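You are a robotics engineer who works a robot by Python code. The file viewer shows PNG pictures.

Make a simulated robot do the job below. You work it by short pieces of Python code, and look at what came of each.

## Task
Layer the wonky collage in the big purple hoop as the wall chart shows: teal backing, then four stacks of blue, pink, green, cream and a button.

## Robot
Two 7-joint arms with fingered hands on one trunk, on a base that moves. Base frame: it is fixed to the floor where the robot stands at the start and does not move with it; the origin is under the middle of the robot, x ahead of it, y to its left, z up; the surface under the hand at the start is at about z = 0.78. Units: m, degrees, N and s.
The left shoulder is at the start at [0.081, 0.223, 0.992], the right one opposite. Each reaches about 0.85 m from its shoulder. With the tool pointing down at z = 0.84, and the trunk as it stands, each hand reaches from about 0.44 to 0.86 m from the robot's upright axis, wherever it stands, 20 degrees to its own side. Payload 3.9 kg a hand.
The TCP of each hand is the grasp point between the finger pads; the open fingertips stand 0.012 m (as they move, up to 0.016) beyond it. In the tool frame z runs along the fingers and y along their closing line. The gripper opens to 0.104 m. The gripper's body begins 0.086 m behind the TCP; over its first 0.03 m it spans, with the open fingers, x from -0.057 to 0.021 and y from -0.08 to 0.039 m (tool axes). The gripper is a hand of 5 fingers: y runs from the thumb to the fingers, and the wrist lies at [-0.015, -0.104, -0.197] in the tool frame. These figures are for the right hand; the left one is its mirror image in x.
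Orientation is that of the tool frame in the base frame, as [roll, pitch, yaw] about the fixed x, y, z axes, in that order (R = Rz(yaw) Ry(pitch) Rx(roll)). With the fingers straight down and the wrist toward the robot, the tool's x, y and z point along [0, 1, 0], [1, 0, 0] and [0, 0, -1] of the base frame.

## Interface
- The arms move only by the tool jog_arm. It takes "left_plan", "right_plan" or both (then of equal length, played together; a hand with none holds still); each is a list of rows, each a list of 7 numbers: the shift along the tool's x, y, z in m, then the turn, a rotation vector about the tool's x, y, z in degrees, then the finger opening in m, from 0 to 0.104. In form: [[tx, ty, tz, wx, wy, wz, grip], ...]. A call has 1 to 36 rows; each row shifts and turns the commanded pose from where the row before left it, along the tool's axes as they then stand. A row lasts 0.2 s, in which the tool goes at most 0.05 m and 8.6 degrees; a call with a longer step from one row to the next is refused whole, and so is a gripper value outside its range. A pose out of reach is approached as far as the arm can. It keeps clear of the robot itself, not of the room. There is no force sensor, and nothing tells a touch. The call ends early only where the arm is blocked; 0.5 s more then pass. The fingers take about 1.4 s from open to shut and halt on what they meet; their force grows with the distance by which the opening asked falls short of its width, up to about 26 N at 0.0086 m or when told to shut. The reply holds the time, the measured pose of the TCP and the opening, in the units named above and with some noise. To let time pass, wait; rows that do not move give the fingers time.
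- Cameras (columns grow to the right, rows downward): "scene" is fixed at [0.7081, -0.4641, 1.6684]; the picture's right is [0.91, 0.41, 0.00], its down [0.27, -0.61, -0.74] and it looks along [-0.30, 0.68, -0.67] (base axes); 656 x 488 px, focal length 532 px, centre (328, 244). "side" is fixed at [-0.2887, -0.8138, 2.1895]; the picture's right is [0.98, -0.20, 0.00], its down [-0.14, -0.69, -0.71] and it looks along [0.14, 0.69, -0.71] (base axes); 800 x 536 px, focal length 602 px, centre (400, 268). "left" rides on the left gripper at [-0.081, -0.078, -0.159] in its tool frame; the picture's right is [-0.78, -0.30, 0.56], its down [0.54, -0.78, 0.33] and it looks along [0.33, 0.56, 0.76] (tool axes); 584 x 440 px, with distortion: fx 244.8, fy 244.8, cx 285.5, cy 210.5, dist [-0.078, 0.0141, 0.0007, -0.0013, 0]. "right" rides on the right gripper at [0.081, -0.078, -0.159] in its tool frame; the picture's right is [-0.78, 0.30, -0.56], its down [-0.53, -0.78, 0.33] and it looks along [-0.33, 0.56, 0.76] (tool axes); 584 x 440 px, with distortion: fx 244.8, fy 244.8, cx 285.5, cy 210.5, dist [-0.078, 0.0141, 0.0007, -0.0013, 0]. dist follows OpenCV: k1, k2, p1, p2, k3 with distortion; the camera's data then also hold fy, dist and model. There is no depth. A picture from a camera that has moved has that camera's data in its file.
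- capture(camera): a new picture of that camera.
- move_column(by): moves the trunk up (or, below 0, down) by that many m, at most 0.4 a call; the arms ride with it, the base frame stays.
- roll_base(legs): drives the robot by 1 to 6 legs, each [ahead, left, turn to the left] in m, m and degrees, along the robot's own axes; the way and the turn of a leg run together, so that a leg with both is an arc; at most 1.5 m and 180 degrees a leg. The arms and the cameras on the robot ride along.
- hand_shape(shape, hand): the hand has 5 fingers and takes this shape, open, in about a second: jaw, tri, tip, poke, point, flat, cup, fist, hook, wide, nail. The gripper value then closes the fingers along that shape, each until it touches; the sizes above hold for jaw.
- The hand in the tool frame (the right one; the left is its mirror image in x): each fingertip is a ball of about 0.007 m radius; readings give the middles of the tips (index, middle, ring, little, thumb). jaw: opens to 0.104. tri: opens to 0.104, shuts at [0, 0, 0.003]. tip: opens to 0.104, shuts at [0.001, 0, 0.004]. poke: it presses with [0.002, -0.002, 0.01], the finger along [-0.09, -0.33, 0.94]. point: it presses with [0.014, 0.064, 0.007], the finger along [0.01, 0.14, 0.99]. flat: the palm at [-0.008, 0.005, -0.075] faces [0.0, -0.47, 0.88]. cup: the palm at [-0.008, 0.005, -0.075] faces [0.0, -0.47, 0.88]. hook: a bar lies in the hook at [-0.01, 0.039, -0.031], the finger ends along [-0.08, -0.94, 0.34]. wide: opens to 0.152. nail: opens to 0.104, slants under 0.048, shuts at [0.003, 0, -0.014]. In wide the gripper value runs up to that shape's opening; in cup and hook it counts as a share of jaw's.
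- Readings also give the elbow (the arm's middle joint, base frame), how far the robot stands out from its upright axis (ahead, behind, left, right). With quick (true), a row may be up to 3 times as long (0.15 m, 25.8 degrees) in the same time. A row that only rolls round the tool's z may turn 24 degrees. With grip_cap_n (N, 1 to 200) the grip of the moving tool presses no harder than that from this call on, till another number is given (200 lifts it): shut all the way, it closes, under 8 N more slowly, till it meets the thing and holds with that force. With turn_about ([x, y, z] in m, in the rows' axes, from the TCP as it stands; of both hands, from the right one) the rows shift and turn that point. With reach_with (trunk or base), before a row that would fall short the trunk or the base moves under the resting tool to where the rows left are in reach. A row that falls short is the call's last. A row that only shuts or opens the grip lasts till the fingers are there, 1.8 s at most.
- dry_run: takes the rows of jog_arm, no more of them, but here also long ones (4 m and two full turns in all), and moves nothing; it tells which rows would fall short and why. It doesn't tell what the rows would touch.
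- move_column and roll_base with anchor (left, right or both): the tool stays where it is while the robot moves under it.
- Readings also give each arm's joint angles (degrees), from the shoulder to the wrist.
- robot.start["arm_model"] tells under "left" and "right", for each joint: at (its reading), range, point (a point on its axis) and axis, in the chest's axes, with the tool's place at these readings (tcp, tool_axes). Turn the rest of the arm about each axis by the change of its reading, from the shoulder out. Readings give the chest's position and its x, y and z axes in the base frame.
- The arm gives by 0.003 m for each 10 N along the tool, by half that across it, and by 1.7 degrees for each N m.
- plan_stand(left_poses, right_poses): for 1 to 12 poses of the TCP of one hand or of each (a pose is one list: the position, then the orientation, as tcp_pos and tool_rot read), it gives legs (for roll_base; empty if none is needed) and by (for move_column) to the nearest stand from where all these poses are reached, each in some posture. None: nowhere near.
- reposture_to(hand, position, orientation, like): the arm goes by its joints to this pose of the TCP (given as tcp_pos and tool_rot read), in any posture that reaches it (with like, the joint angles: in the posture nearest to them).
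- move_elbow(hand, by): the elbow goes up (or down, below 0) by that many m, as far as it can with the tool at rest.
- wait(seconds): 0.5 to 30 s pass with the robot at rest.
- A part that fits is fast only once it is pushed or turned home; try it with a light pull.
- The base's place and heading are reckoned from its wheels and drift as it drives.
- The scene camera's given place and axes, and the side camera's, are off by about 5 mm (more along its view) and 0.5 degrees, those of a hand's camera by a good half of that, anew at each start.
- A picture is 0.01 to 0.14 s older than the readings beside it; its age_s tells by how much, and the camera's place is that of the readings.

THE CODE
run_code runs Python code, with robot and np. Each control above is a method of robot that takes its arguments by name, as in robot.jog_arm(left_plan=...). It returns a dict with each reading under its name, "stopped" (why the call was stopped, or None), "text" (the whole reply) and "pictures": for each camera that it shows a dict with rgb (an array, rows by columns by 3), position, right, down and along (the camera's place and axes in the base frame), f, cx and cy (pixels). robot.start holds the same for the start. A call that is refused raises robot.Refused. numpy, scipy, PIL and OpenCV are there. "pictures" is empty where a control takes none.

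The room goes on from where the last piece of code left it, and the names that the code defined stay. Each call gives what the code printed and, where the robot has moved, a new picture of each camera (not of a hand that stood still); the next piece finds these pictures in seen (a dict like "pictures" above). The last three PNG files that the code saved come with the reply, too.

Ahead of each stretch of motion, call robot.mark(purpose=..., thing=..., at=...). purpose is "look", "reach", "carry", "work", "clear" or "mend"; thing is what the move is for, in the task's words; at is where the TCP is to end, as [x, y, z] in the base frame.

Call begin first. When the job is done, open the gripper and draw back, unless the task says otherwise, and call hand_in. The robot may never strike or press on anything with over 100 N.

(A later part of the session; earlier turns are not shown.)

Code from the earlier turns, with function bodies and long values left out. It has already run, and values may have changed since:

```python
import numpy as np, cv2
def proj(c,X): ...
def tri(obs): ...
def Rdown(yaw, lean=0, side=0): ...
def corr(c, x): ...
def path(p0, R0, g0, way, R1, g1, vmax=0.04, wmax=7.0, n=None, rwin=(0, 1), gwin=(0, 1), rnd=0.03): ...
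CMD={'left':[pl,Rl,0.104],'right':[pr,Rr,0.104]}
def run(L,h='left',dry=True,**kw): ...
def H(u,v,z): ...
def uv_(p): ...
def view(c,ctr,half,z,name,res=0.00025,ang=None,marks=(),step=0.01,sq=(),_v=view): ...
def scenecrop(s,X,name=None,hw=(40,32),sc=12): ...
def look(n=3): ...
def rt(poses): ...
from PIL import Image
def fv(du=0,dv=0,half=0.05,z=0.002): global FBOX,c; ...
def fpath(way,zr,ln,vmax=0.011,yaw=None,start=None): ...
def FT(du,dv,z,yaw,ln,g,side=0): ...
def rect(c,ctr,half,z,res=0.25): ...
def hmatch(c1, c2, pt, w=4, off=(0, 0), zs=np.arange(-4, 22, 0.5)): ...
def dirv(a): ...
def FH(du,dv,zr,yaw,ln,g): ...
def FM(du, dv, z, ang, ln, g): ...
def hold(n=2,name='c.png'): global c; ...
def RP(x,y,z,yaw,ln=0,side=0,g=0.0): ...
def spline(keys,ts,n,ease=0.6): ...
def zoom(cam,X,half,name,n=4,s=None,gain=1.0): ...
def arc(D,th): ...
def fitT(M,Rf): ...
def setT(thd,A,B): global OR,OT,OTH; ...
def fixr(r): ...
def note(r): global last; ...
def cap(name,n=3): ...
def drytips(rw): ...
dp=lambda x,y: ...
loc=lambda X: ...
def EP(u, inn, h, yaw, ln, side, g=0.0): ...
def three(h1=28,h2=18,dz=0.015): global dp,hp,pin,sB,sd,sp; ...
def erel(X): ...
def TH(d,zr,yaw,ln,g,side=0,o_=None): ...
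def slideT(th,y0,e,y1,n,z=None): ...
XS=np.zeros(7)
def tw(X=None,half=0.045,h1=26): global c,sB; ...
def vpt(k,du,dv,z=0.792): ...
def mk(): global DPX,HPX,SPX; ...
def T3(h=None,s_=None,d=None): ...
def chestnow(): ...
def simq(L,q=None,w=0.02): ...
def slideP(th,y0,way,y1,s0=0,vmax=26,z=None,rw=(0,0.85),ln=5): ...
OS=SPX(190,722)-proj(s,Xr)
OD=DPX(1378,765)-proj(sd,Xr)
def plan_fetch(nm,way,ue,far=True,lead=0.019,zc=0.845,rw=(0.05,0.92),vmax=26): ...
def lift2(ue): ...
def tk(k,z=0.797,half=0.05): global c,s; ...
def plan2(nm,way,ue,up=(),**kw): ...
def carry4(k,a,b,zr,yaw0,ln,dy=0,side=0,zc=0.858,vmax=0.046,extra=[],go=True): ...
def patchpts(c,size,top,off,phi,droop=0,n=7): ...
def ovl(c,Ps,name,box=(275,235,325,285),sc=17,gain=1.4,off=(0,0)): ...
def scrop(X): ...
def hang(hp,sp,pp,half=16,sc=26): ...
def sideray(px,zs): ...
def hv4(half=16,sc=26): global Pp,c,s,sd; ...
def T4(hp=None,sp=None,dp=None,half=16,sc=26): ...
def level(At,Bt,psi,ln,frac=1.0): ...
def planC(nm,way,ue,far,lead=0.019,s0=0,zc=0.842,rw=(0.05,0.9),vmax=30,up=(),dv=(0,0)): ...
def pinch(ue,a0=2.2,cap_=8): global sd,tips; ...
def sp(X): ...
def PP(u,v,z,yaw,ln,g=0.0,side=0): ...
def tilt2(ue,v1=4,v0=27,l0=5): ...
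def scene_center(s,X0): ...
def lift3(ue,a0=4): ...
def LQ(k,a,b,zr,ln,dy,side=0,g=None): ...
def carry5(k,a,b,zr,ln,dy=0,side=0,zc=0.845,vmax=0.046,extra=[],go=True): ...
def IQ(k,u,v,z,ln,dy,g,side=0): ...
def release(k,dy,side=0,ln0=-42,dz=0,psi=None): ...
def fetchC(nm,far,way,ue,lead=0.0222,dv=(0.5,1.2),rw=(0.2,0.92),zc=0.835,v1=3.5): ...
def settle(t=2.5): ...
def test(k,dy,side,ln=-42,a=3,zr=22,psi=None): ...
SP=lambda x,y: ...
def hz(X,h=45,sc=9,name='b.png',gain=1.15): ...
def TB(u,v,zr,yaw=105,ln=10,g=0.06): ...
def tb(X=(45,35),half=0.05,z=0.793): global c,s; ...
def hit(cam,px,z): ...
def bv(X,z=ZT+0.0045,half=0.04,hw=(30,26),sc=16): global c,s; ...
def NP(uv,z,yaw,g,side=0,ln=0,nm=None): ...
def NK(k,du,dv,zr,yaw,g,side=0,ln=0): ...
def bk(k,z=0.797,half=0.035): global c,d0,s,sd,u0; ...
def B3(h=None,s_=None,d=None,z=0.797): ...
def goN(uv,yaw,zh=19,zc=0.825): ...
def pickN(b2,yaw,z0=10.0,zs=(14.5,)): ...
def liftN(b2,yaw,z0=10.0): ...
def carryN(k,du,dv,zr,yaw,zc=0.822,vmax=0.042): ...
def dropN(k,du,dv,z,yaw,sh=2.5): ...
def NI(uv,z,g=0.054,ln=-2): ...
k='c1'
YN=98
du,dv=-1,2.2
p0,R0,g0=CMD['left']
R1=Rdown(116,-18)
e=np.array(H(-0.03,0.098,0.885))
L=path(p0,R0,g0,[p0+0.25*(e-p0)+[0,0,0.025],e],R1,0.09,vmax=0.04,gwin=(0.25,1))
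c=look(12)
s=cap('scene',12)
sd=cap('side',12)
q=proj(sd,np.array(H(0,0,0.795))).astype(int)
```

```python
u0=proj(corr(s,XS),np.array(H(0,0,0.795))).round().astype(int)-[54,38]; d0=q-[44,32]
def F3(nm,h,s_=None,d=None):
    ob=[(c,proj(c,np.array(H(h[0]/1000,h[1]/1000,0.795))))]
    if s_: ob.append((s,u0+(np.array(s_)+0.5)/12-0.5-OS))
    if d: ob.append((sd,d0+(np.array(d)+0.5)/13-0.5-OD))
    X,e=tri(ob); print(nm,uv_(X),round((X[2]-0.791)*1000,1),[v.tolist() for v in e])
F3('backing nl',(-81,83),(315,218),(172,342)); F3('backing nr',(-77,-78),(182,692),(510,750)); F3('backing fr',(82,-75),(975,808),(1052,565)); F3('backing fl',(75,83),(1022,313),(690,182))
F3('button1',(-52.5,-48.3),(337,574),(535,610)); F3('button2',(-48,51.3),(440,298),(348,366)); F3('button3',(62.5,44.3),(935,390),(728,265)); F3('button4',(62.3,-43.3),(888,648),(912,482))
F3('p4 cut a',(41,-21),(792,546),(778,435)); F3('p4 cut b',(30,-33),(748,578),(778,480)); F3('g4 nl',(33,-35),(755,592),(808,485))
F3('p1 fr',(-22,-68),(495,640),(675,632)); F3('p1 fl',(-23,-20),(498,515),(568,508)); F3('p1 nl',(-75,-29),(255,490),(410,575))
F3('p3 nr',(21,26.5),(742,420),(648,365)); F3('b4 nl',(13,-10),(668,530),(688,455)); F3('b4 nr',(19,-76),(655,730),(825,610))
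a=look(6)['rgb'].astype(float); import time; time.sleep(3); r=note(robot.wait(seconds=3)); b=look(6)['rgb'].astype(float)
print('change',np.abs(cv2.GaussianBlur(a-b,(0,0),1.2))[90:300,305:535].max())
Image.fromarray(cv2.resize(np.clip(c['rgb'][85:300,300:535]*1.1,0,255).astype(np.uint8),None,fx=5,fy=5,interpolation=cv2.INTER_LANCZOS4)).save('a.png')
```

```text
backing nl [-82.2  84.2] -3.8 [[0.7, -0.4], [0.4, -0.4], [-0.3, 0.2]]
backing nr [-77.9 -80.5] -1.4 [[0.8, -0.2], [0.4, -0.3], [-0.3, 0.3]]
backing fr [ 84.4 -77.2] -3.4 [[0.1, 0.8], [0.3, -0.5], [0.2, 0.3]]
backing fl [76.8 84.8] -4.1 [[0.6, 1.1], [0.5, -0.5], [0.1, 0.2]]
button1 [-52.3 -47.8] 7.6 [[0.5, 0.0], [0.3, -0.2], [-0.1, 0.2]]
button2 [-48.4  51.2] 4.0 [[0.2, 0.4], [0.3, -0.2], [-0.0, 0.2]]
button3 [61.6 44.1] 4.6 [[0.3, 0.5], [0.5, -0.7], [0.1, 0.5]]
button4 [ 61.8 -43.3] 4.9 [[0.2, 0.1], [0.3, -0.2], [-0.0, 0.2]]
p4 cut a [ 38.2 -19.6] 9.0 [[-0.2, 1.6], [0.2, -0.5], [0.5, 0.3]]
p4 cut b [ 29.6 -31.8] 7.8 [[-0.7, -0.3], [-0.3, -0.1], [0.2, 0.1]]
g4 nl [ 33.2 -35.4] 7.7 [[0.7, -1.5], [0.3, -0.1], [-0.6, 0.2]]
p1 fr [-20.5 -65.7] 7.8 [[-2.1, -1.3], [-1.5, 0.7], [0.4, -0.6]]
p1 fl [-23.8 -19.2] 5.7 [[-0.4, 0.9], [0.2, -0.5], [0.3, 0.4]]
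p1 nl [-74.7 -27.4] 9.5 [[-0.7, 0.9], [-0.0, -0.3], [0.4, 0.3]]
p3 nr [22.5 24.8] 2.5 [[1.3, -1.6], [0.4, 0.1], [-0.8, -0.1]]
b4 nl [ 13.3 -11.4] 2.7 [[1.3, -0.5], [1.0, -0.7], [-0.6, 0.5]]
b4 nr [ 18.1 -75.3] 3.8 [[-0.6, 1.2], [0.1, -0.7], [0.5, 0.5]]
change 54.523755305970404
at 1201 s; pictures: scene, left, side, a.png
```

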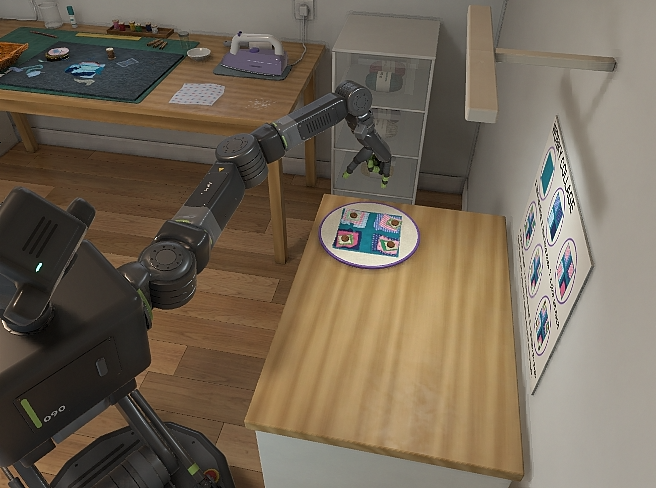

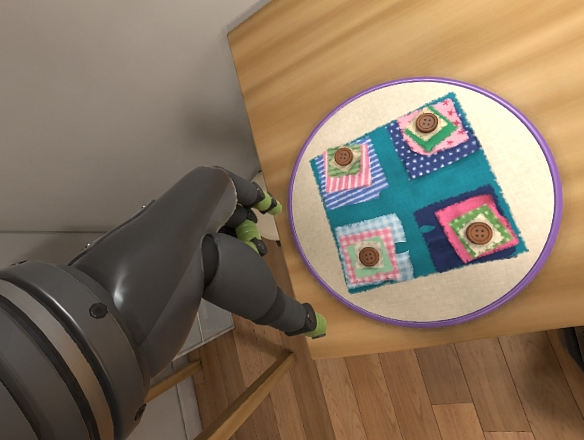

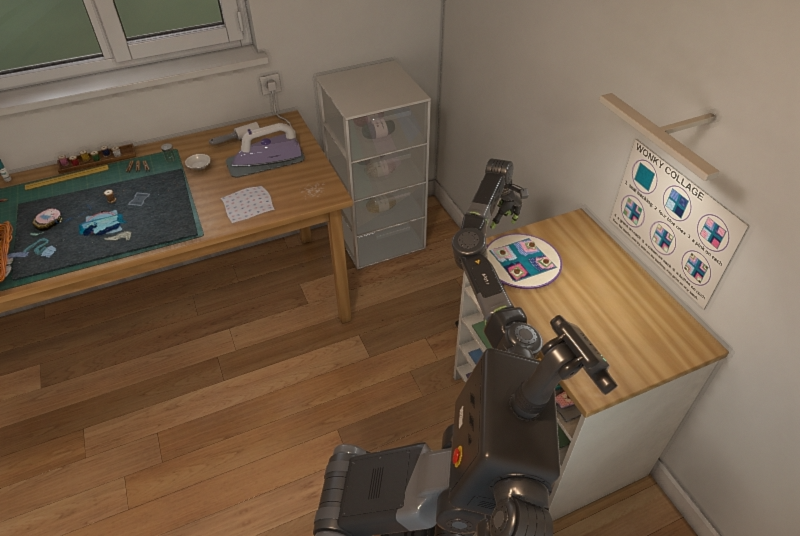

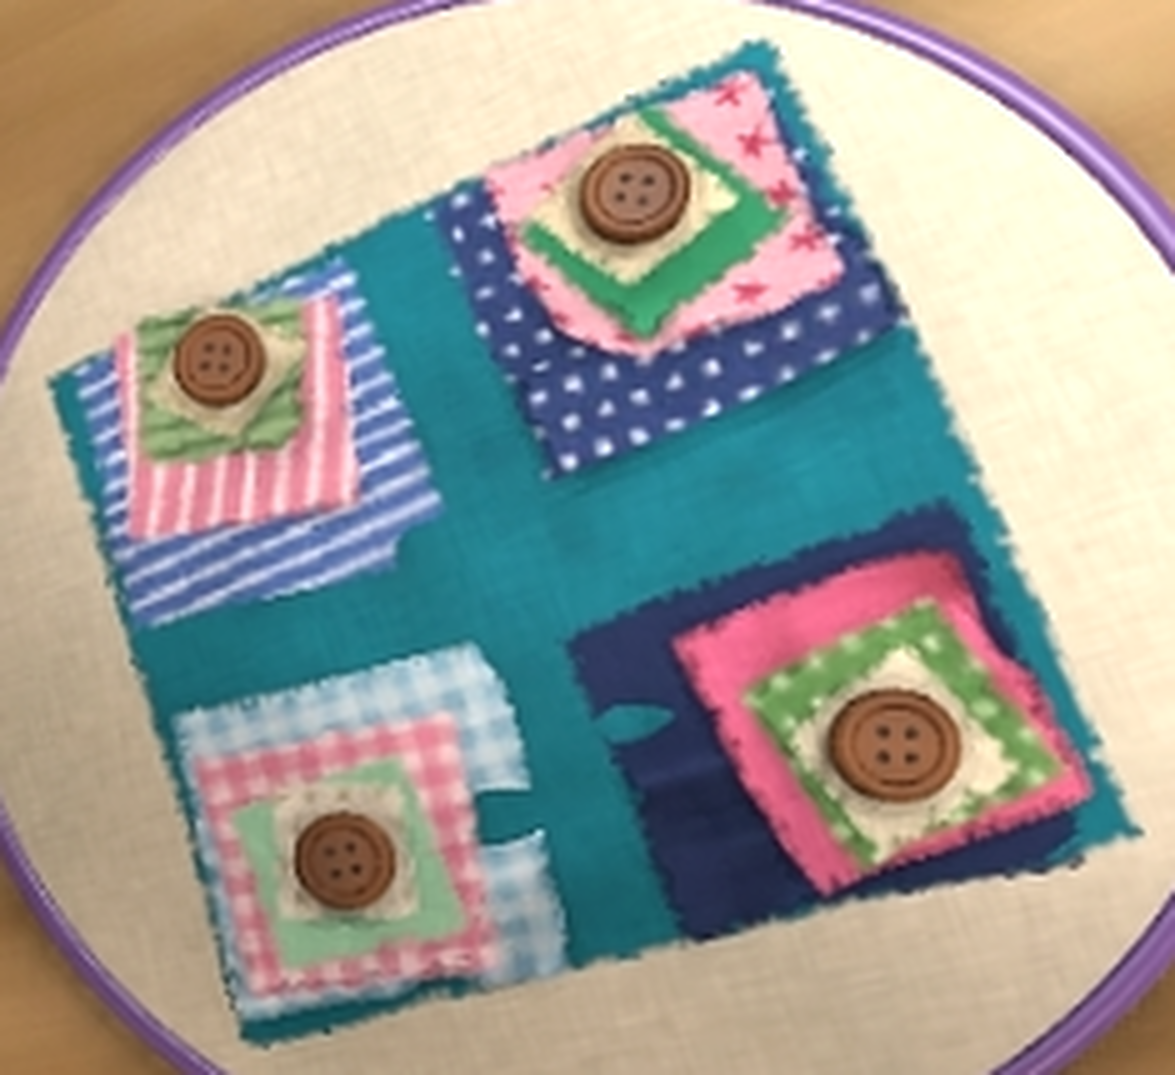

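```python
TB2=lambda u,v,zr,ln=10: TB(u,v,zr,105,ln,0.085)
p0,R0,g0=CMD['left']; e=TB2(-46,-8,18)
L=path(p0,R0,g0,[e[0]+[0,0.02,0.03],e[0]],e[1],e[2],vmax=0.035,rwin=(0,0.8),wmax=7.8)
print(len(L),rt(L+[TB2(-50,-8,4)]),min(x[2][0] for x in simq(L)))
robot.mark(purpose='mend',thing='ruck in the blue patch of the first stack',at=[float(x) for x in TB2(-50,-8,4)[0]])
run(L); tb(X=(-48,-25),half=0.05)
```

```text
7 OK 100
t 1203.3 stop None tcp [0.3899 0.5166 0.8253] err [-0.3 -2.9 -2.4] rot [170.3, 0.0, 104.9] gap 0.0885 ix [-0.3, 45.6, 6.8] mid [8.8, -3.5, -47.7] th [-0.3, -47.5, 2.3]
[-43.8 -11.7] 17.1
[48.6 -6.5] 28.5
cam [-95.9 -95. ] 178
at 1203 s; pictures: scene, left, side, a.png, b.png
```

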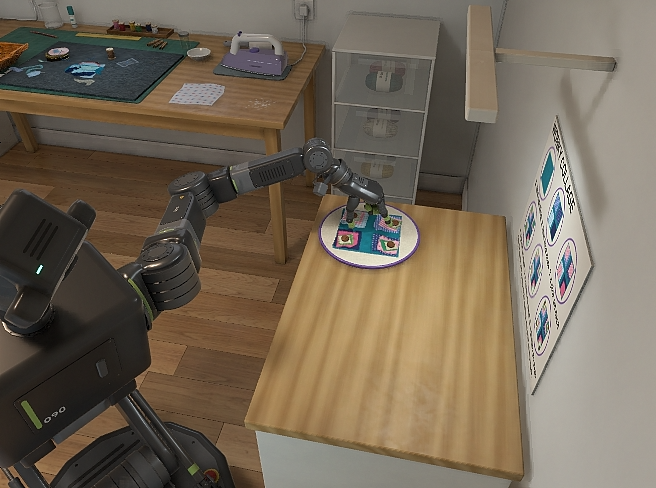

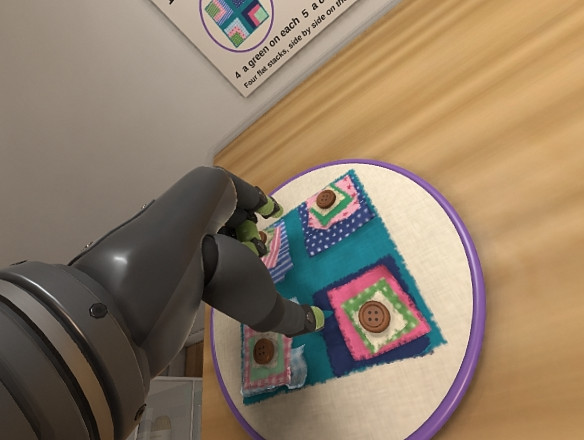

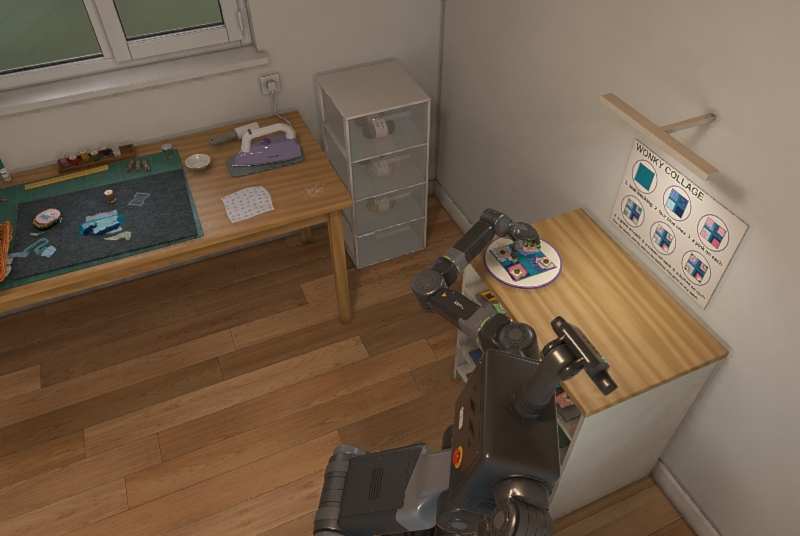

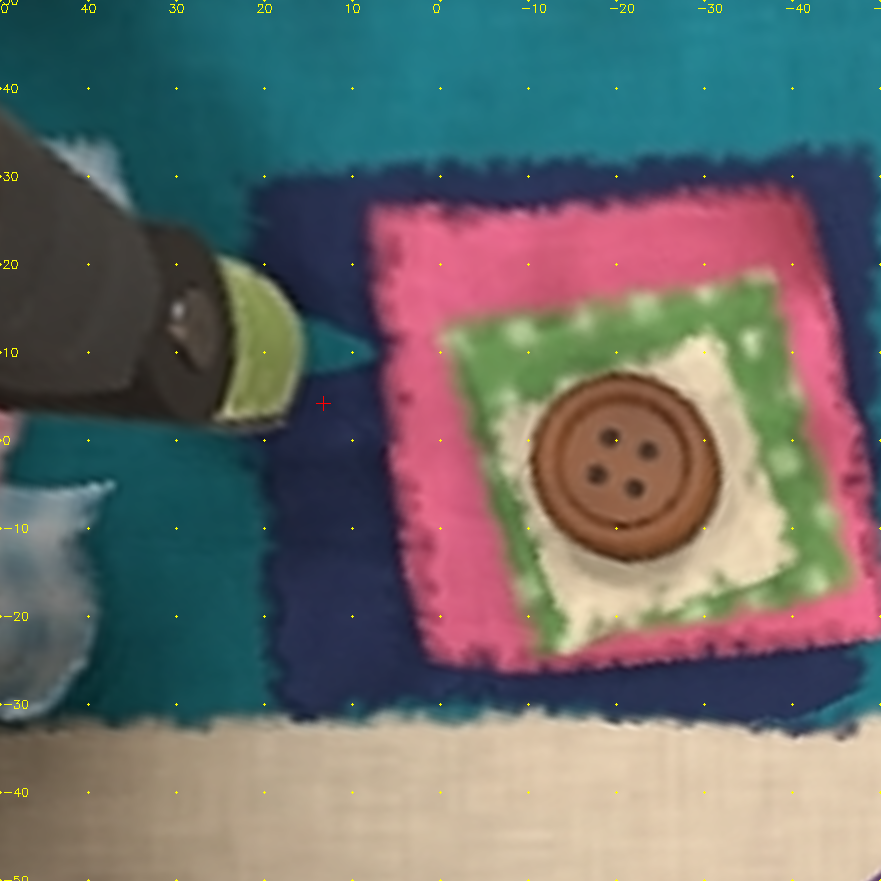

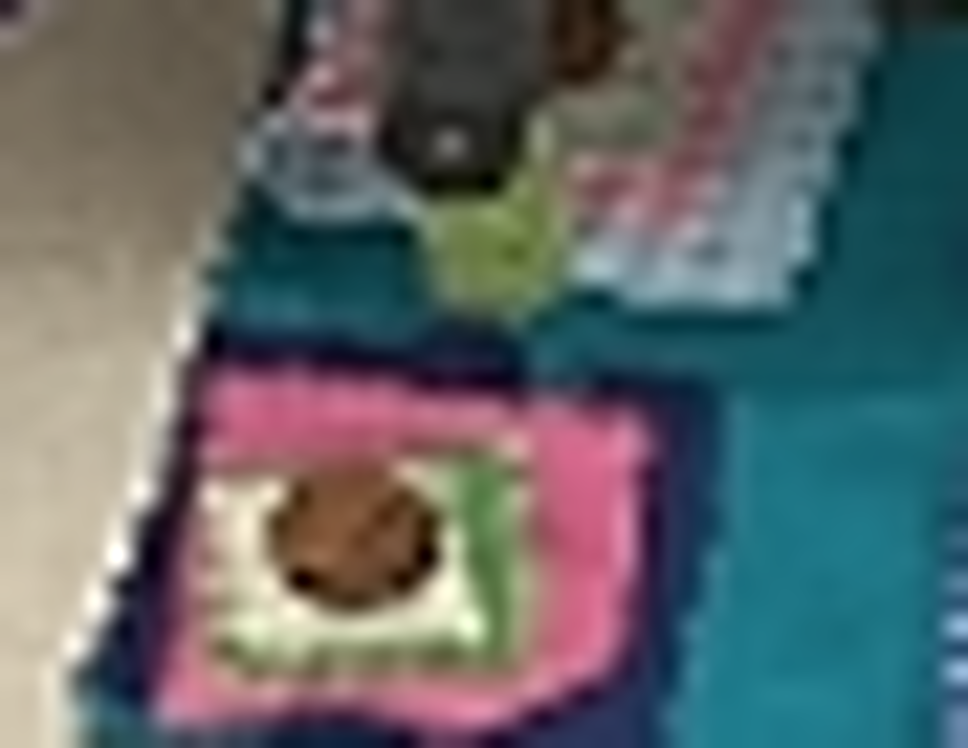

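```python
run([TB2(-46,-8,12),TB2(-47.5,-8,8),TB2(-50,-8,4.6)]); tb(X=(-48,-25),half=0.05)
```

```text
t 1204.5 stop None tcp [0.3871 0.5154 0.8099] err [ 0.8 -3.3 -4.4] rot [170.3, 0.0, 104.9] gap 0.0847 ix [-0.3, 45.6, 6.8] mid [8.4, -4.0, -52.0] th [-0.1, -41.7, 3.9]
[-41.5 -11. ] 1.7
[44.9 -6.3] 13.6
cam [-99.4 -95. ] 163
at 1204 s; pictures: scene, left, side, a.png, b.png
```

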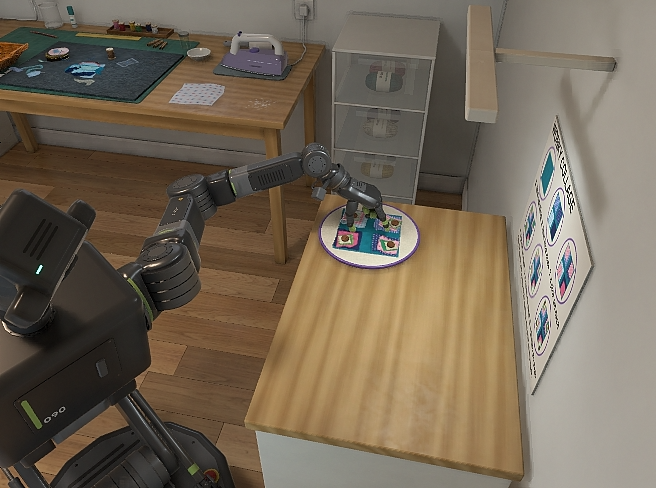

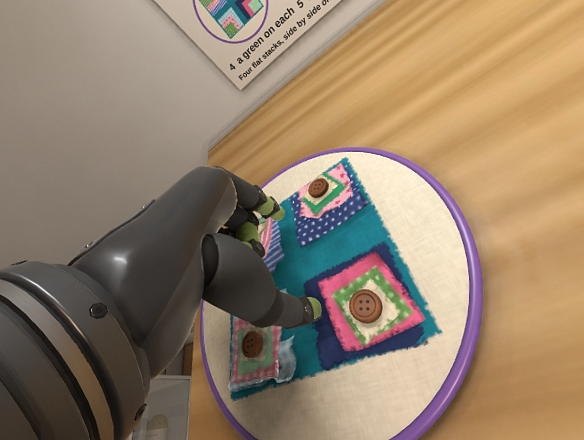

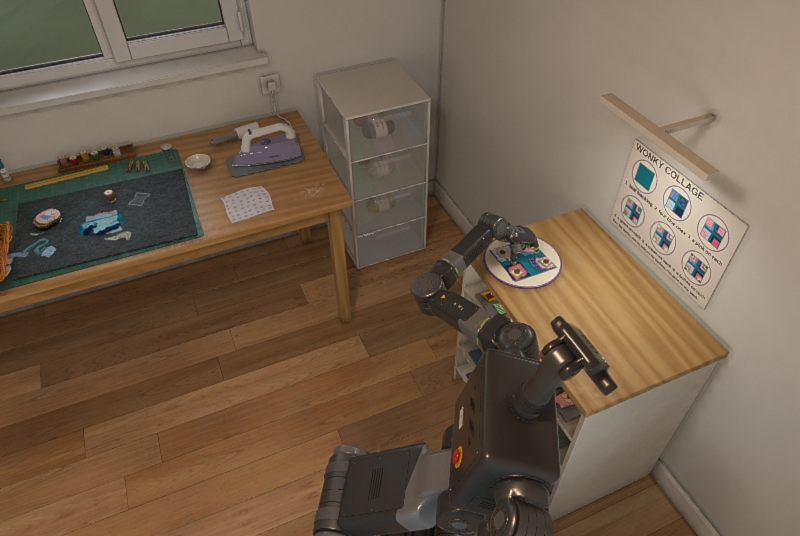

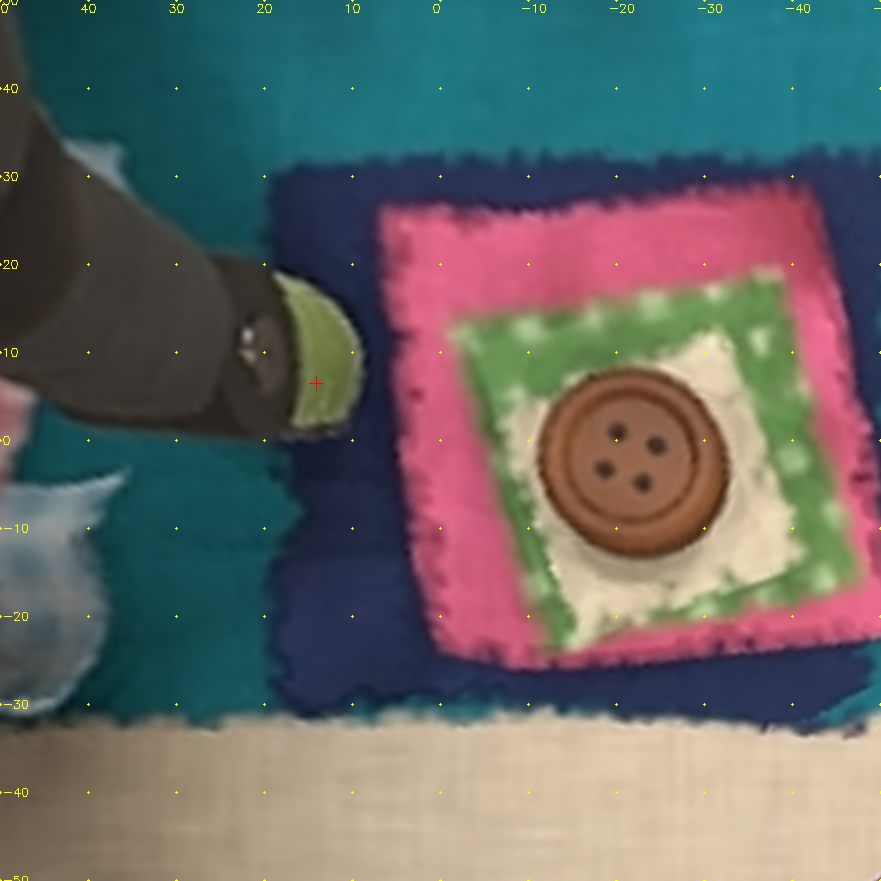

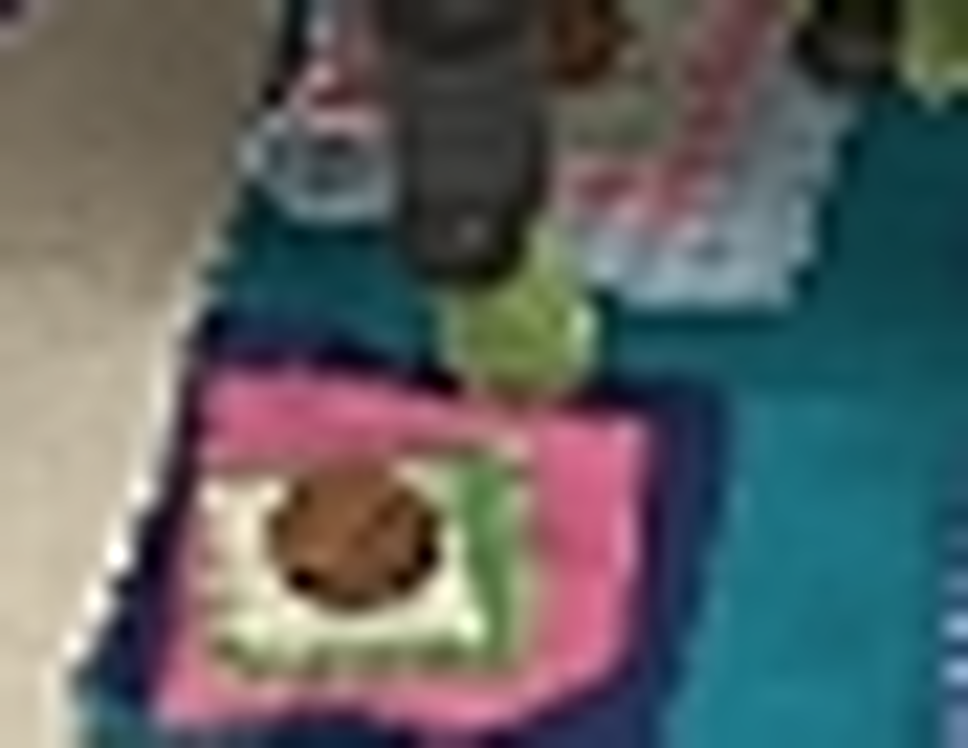

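```python
L=[TB2(-49,-7,12),TB2(-52,-9,22),TB2(-59,-19,24),TB2(-62,-24,18),TB2(-62,-24,12),TB2(-62,-23.5,8)]
robot.mark(purpose='mend',thing='raised edge of the pink patch on the first stack',at=[float(x) for x in L[-1][0]])
run(L); tb(X=(-48,-25),half=0.05); print(c['tips'][[0,4]]*1000)
```

```text
t 1206.1 stop None tcp [0.3774 0.4994 0.8151] err [-0.3 -1.7 -2.6] rot [170.3, 0.0, 104.9] gap 0.0839 ix [0.5, 50.0, 4.3] mid [9.8, -4.2, -46.6] th [1.1, -50.0, 3.5]
[-61.9 -23.7] 4.6
[ 36.6 -18.8] 20.8
cam [-111.6 -108.2] 167
[[  0.5  50.    4.3]
 [  1.1 -50.    3.5]]
at 1206 s; pictures: scene, left, side, a.png, b.png
```

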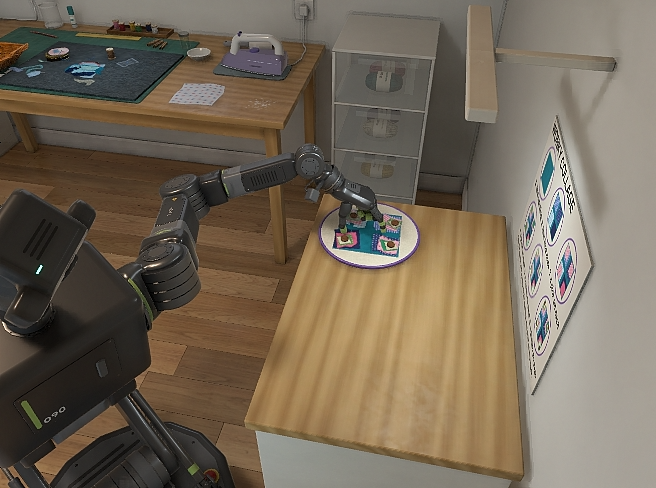

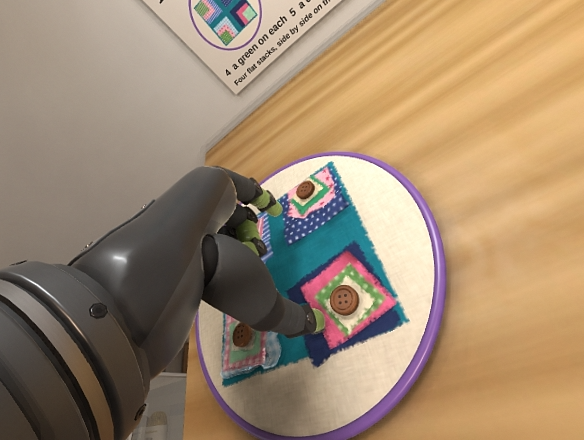

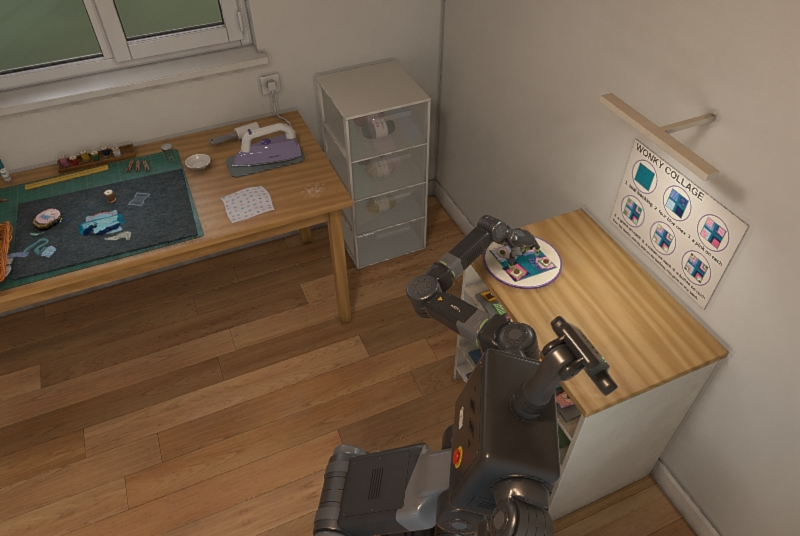

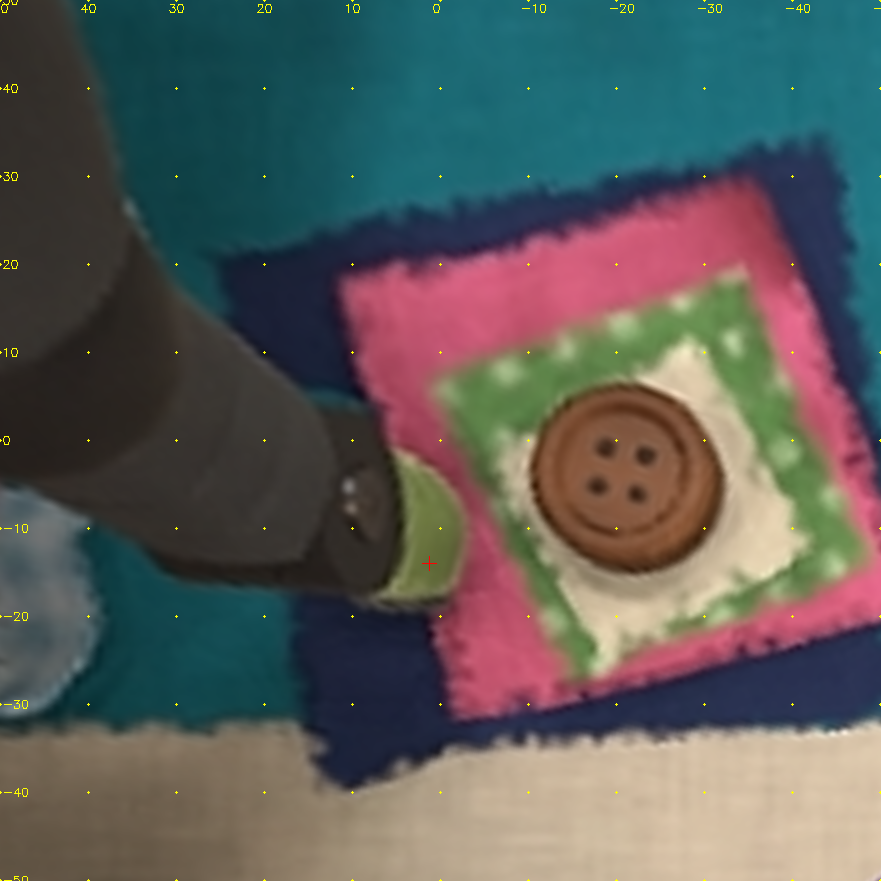

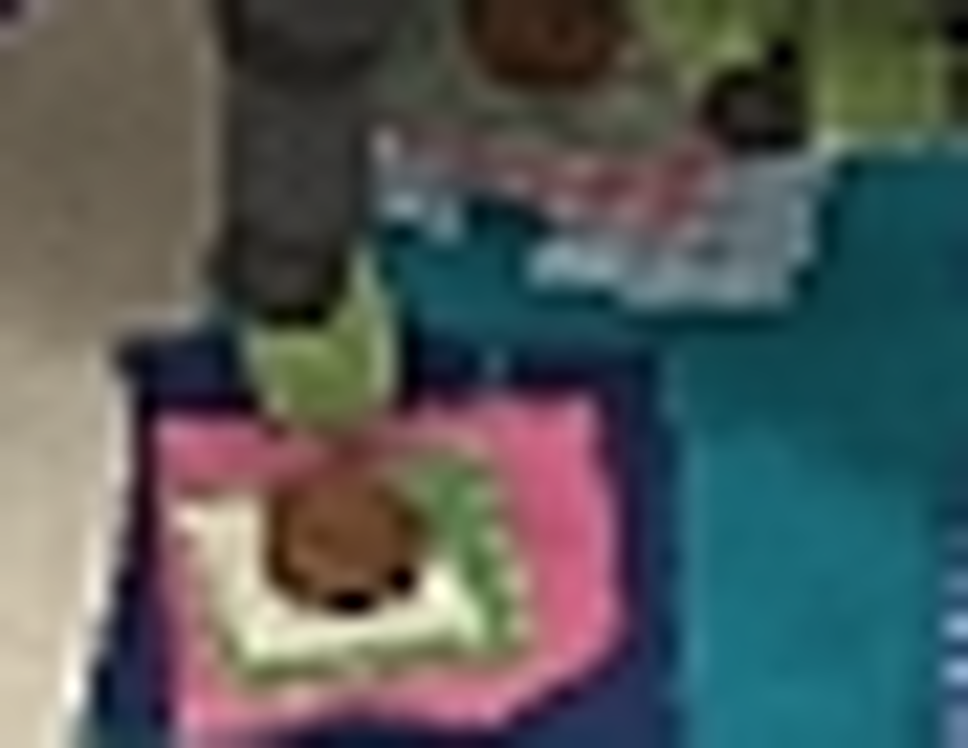

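```python
L=[TB2(-62,-23,15),TB2(-61,-20,26),TB2(-58,-8,38)]
robot.mark(purpose='clear',thing='first stack',at=[float(x) for x in L[-1][0]])
run(L); tb(X=(-48,-42),half=0.056)
```

```text
t 1207.1 stop None tcp [0.379  0.5149 0.8447] err [ 0.6 -2.1 -3. ] rot [170.3, 0.0, 104.9] gap 0.0839 ix [0.5, 50.0, 4.3] mid [9.8, -4.2, -46.6] th [1.1, -50.0, 3.5]
[-57.8  -8.8] 35.4
[40.7 -3.9] 51.6
cam [-107.6  -93.4] 198
at 1207 s; pictures: scene, left, side, a.png, b.png
```

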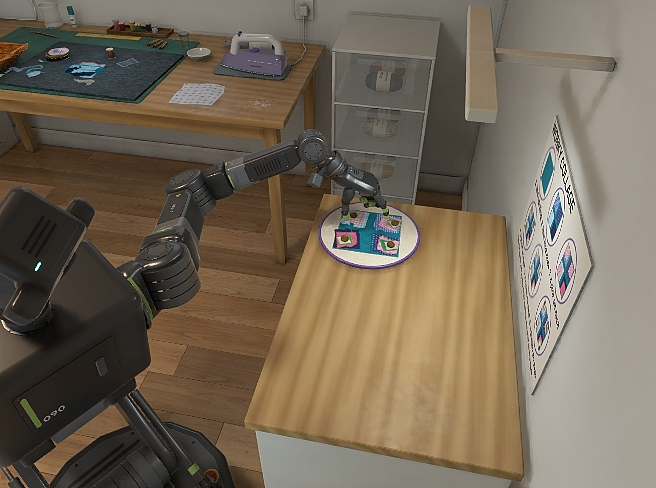

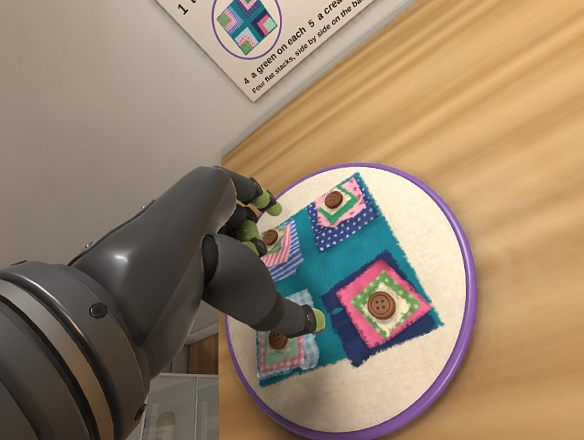

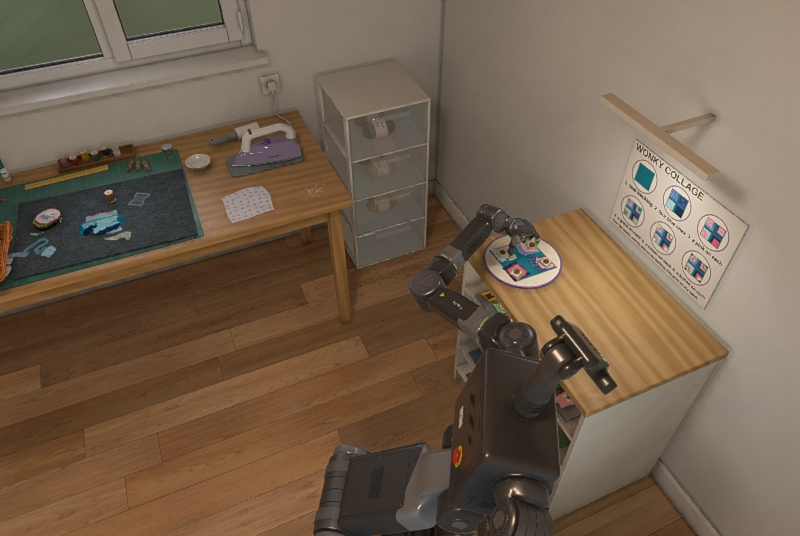

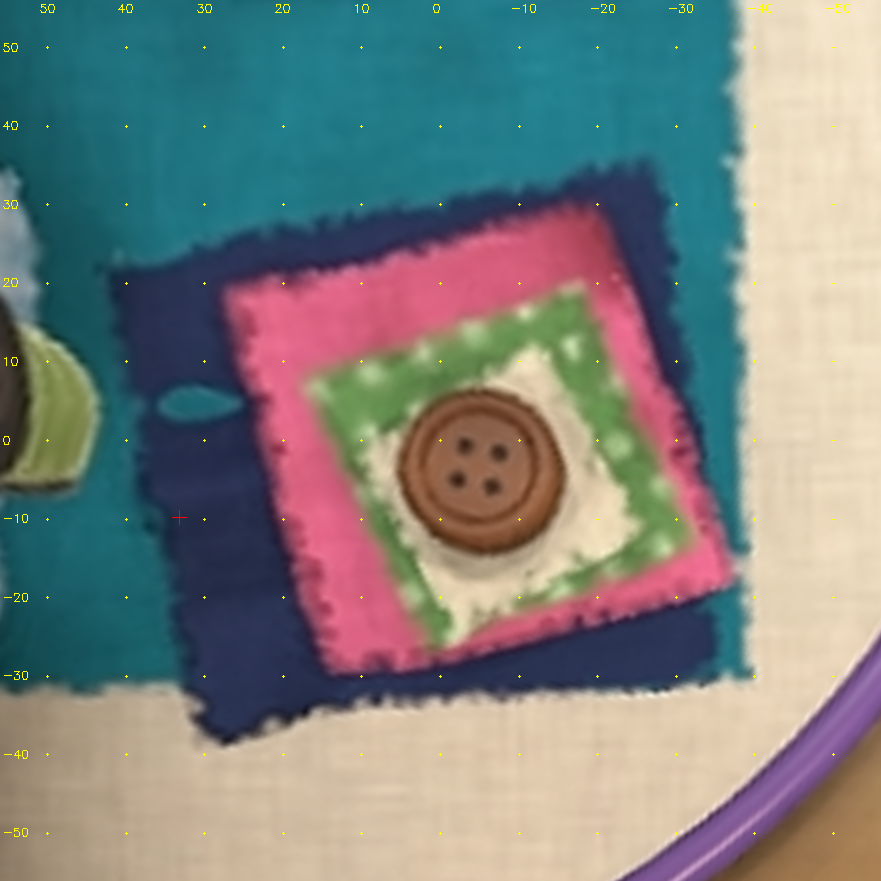

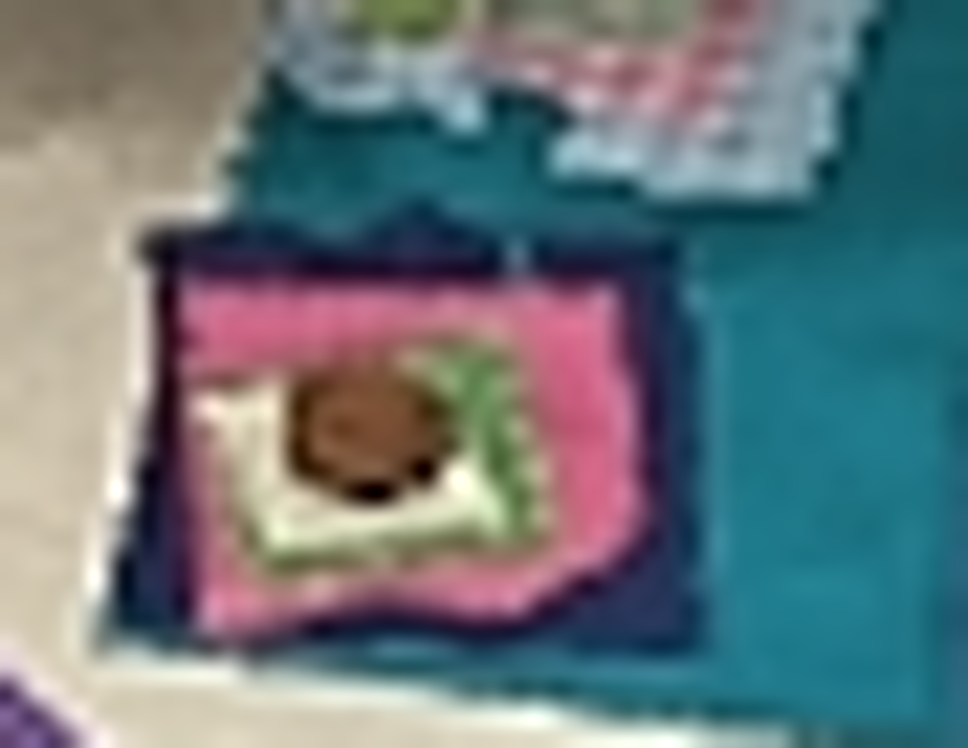

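```python
L=[TB2(-50,-5,32),TB2(-39,-4,22),TB2(-34,-4.5,13),TB2(-33.5,-4.5,7.5)]
robot.mark(purpose='mend',thing='blue patch of the first stack, drawn back onto the backing',at=[float(x) for x in TB2(-24,-5.5,5)[0]])
run(L); tb(X=(-48,-32),half=0.05); print(c['tips'][[0,4]]*1000)
```

```text
t 1208.3 stop None tcp [0.4021 0.5236 0.8152] err [ 0.4 -1.8 -2. ] rot [170.3, 0.0, 104.9] gap 0.0839 ix [0.5, 50.0, 4.3] mid [9.8, -4.2, -46.6] th [1.1, -50.0, 3.5]
[-33.9  -5.1] 4.9
[64.7 -0.2] 21.1
cam [-83.4 -89.7] 168
[[  0.5  50.    4.3]
 [  1.1 -50.    3.5]]
at 1208 s; pictures: scene, left, side, a.png, b.png
```

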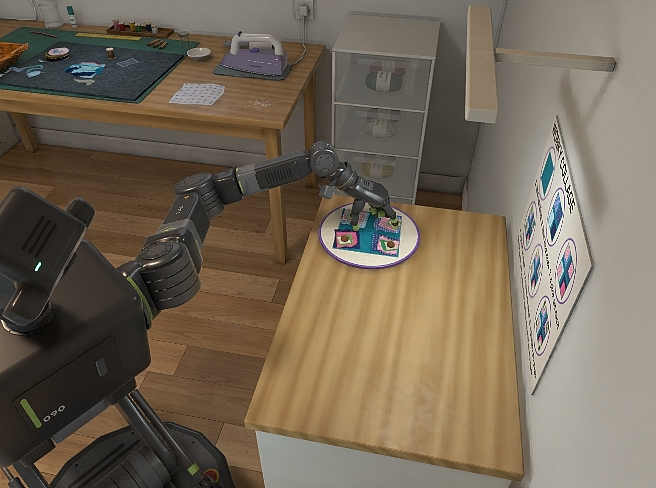

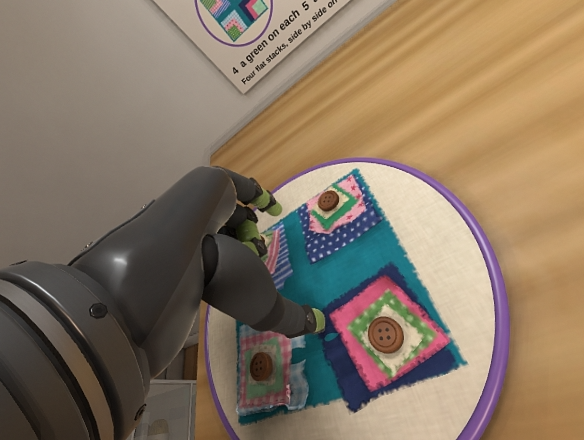

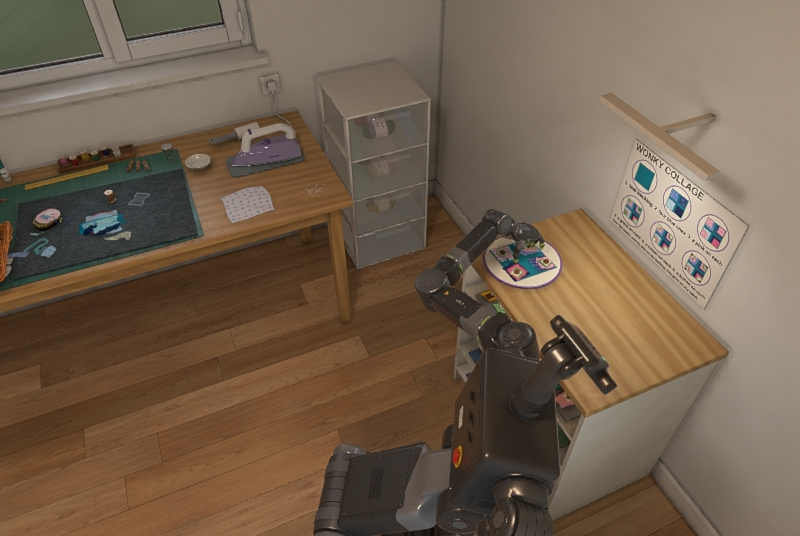

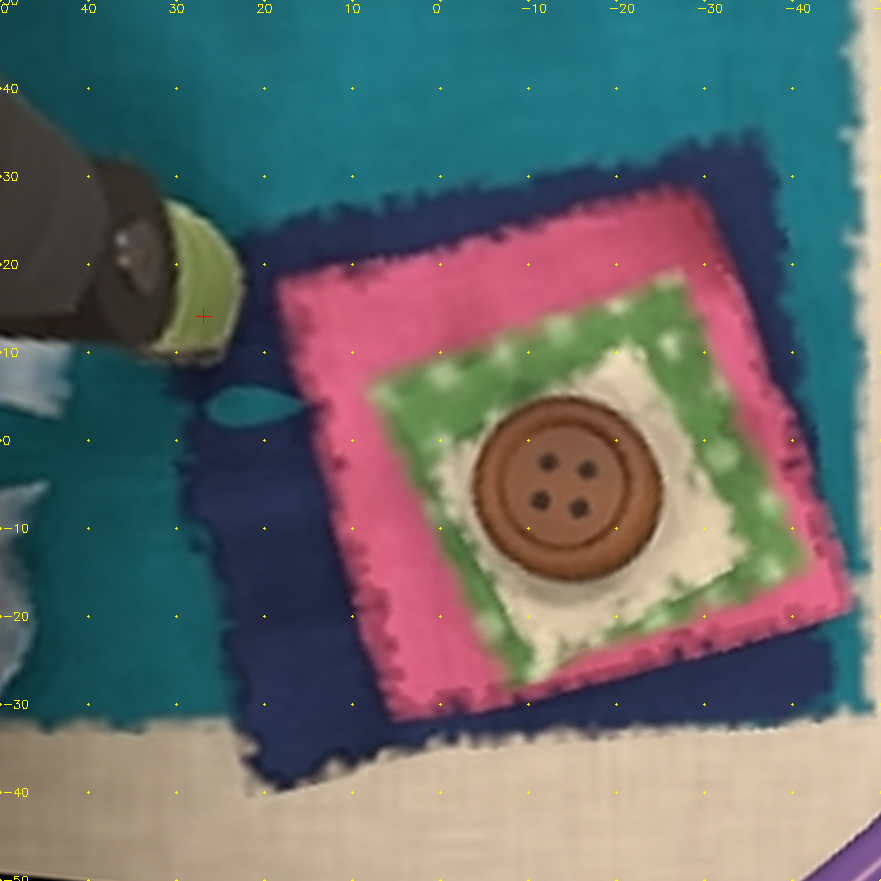

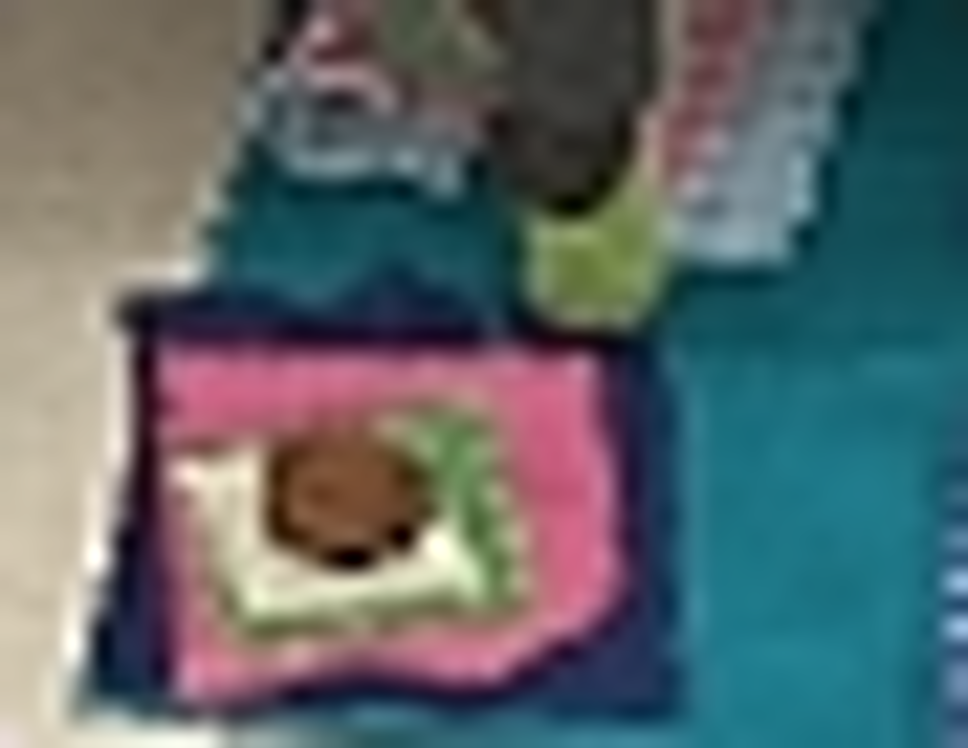

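```python
run([TB2(-33.5,-6,4.5),TB2(-33.5,-6,4.4),TB2(-29,-6.3,4.4),TB2(-24.5,-6.8,4.4)]); tb(X=(-48,-32),half=0.05); print(c['tips'][[0,4]]*1000)
```

```text
t 1209.5 stop None tcp [0.4116 0.5228 0.8121] err [ 0.6 -2.2 -2. ] rot [170.3, 0.0, 104.9] gap 0.0839 ix [0.5, 50.0, 4.3] mid [9.8, -4.2, -46.6] th [1.1, -50.0, 3.5]
[-24.6  -7.9] 2.1
[74.  -2.9] 18.2
cam [-74.1 -92.4] 165
[[  0.5  50.    4.3]
 [  1.1 -50.    3.5]]
at 1210 s; pictures: scene, left, side, a.png, b.png
```

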